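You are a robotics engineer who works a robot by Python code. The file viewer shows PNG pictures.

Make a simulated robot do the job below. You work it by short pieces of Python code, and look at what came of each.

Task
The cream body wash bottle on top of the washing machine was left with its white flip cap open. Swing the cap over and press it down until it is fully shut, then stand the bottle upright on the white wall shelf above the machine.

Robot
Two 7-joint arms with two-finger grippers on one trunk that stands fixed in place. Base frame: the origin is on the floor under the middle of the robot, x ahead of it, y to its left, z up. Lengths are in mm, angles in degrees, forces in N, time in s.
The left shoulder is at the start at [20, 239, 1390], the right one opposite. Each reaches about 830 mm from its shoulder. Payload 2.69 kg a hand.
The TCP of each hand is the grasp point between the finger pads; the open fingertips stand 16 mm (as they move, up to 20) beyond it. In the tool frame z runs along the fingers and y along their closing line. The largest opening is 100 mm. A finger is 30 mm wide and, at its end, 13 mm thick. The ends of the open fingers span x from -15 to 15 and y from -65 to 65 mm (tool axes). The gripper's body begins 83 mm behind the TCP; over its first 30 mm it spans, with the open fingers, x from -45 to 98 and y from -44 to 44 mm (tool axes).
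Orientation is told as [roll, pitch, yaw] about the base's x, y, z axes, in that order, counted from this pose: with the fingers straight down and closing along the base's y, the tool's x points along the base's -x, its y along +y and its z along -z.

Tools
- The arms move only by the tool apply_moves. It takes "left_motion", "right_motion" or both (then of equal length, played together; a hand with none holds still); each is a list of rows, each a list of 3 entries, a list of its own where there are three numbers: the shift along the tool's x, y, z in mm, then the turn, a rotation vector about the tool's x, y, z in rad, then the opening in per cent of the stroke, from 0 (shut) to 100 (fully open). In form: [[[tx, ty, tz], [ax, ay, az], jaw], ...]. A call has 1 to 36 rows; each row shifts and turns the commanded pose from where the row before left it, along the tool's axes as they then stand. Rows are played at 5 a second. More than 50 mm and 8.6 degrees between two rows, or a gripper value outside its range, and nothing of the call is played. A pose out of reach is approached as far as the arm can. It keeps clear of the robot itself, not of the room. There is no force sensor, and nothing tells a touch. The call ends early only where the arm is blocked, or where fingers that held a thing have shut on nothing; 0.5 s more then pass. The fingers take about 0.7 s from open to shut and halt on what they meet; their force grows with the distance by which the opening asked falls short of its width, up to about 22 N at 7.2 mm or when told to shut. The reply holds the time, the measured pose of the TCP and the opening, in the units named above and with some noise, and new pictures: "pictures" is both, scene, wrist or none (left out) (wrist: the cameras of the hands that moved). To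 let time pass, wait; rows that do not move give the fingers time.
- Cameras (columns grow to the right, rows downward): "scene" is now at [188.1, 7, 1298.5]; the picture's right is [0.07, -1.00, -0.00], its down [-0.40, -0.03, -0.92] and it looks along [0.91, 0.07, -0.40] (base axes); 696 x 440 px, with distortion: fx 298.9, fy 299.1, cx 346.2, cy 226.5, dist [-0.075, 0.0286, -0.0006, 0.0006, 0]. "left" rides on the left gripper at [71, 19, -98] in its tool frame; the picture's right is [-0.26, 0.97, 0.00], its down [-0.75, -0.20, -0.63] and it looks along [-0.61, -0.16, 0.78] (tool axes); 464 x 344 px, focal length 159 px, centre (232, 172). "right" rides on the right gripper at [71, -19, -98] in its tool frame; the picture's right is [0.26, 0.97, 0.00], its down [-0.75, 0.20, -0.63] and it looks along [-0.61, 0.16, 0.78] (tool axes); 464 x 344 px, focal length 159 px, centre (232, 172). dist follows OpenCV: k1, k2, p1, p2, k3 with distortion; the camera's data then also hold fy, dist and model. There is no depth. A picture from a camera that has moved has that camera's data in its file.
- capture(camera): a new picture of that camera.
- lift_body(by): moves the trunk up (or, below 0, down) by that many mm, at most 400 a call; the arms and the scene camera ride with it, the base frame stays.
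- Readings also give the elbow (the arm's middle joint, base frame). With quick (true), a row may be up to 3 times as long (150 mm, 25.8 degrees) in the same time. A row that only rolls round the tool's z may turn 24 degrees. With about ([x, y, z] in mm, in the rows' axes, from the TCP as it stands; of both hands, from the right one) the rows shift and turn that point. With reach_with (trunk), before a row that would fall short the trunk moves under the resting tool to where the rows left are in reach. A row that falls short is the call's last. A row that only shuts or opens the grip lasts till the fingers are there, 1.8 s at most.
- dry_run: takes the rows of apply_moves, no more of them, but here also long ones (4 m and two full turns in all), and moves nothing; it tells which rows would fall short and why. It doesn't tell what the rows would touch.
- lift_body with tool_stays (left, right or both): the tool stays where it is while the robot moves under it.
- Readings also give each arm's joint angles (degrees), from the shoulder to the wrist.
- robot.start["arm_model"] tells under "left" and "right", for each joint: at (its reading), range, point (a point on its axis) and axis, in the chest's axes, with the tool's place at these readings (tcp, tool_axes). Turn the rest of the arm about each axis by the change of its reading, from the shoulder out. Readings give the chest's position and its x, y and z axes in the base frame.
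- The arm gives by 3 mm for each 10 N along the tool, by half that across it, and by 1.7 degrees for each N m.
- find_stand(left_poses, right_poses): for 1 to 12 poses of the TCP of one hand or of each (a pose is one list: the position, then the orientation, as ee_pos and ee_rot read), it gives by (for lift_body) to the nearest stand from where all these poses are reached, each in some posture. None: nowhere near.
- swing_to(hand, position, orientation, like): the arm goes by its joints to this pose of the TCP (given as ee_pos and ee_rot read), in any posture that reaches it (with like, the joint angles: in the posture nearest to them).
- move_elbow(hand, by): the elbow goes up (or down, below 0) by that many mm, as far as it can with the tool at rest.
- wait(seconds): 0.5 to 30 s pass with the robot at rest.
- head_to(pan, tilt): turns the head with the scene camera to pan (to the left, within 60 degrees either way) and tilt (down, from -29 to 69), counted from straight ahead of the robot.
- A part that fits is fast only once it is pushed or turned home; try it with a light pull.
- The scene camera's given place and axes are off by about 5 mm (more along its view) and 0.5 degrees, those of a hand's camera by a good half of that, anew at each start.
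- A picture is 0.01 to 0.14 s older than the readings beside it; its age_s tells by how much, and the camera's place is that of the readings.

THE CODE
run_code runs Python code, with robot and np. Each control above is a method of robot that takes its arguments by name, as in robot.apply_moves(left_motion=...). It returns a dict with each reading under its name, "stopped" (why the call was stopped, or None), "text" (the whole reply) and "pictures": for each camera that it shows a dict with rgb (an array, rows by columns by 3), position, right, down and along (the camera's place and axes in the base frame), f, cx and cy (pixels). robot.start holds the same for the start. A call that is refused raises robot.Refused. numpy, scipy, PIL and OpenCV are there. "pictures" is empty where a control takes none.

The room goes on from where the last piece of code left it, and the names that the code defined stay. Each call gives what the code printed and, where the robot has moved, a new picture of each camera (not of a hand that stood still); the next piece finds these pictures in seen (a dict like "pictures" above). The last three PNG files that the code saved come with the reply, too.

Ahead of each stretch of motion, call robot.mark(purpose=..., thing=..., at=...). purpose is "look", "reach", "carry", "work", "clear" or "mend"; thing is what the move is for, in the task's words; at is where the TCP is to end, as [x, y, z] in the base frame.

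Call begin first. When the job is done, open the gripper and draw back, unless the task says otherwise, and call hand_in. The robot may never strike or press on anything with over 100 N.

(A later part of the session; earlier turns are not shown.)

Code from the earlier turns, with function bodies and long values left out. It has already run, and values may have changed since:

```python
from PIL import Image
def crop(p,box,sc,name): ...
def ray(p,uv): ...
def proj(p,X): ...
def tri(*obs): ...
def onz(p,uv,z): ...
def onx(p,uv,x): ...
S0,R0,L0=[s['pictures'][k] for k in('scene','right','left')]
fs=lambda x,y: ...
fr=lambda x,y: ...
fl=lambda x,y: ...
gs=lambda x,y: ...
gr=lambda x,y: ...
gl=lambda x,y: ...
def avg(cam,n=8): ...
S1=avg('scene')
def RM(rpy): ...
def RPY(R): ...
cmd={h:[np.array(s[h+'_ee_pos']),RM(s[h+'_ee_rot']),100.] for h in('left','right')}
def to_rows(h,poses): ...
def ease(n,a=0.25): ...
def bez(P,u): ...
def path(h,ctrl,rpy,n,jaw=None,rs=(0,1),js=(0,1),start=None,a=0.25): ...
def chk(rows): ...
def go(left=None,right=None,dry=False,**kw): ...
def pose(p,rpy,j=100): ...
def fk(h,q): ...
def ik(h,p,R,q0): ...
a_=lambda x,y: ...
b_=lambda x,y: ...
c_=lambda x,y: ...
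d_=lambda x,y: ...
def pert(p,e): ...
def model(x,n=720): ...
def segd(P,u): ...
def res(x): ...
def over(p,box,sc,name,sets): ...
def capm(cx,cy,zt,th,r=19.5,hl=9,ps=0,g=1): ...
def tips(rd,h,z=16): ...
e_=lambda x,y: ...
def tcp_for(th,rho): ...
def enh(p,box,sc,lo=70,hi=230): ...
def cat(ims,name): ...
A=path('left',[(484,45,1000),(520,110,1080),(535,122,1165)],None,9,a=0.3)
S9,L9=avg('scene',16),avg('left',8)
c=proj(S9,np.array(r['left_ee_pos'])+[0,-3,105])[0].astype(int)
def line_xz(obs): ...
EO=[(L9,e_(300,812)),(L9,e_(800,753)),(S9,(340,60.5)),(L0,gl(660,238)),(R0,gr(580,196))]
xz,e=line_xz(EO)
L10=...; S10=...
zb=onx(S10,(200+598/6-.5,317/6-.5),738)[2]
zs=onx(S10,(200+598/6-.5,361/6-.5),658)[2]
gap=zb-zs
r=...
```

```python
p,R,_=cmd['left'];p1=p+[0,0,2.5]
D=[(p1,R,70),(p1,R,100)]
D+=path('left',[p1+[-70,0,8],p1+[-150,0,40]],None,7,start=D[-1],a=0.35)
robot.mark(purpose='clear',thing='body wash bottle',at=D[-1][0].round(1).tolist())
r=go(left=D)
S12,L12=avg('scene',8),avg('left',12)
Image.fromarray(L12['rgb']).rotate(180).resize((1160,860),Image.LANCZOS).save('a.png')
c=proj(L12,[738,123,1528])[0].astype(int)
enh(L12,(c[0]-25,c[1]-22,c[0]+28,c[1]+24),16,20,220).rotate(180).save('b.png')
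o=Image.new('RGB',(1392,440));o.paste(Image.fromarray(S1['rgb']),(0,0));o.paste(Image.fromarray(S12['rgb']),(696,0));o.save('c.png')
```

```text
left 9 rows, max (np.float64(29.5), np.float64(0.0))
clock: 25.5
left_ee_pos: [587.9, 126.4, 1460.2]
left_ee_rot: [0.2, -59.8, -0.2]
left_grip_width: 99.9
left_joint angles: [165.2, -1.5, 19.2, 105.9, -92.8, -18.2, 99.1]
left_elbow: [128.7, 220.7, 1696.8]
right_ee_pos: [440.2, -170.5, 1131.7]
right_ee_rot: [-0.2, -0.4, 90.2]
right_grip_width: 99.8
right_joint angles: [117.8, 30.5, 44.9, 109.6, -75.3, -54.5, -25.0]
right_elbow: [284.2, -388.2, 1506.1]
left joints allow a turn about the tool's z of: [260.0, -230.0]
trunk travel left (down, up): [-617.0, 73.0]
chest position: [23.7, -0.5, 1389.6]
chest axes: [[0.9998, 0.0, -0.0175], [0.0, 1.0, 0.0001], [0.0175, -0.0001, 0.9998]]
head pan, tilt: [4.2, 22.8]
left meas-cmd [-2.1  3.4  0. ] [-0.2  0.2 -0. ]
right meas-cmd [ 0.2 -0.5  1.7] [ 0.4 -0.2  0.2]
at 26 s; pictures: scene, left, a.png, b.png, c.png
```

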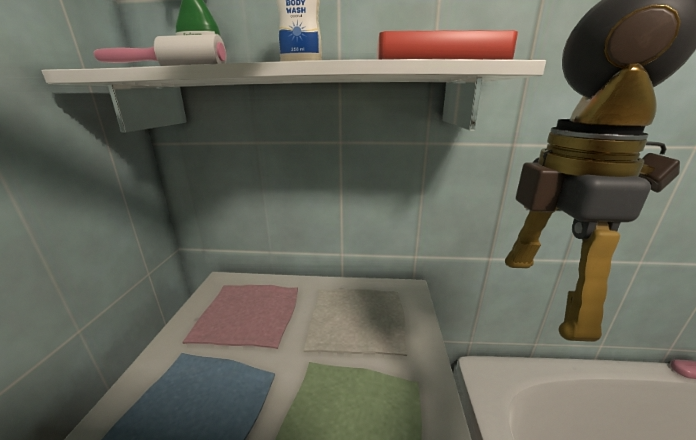

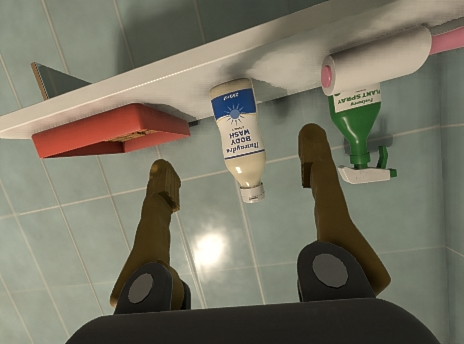

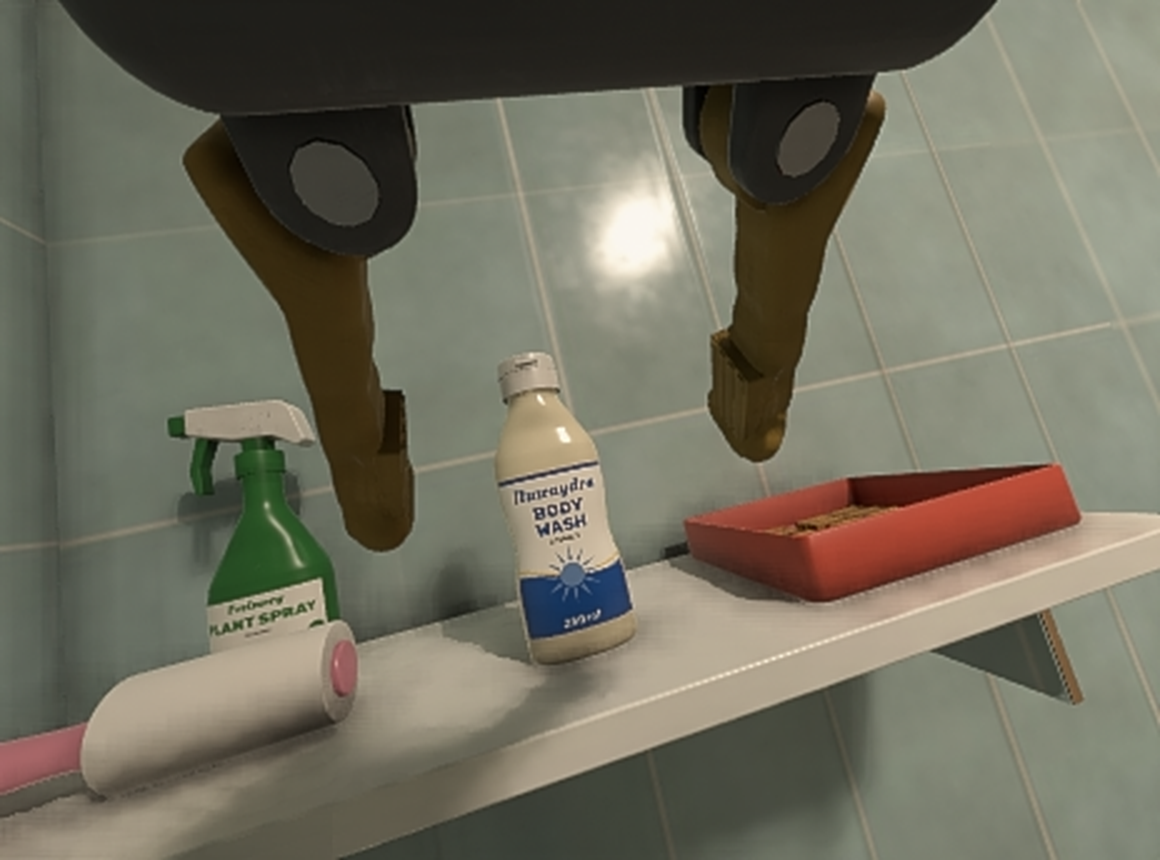

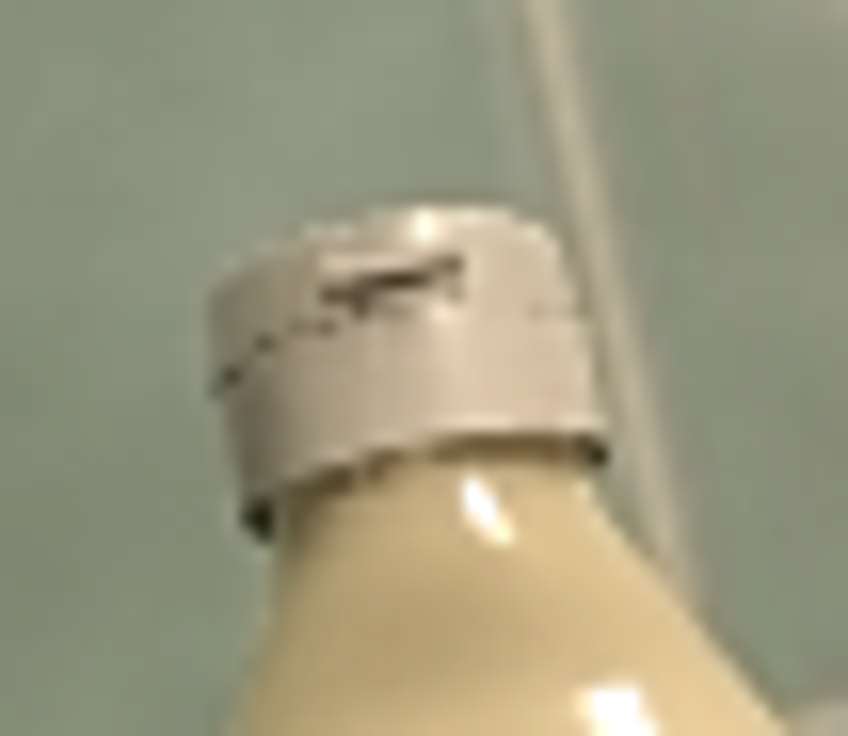

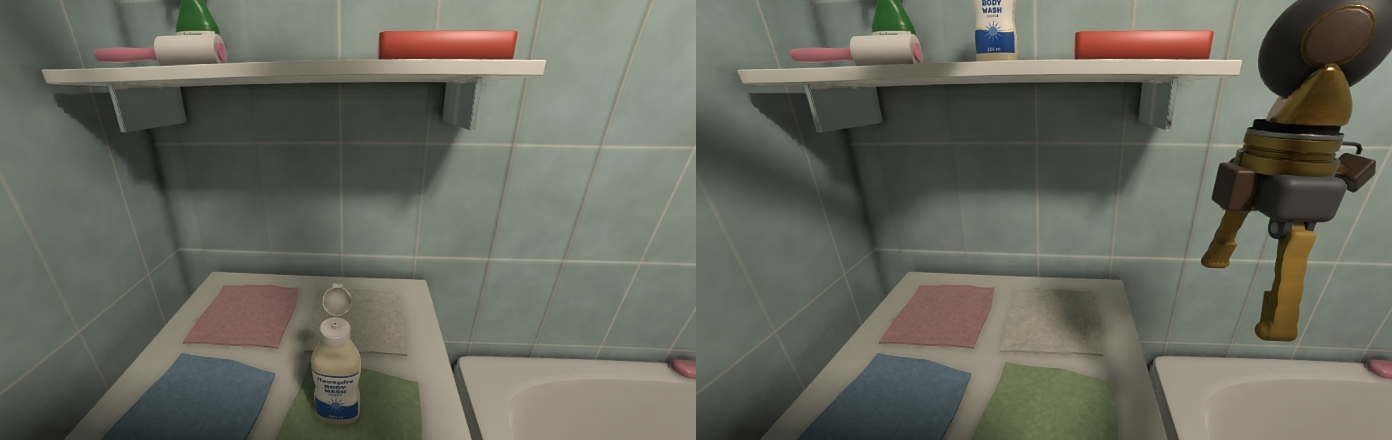

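Request:
hand_in()

```text
Handed in.
```

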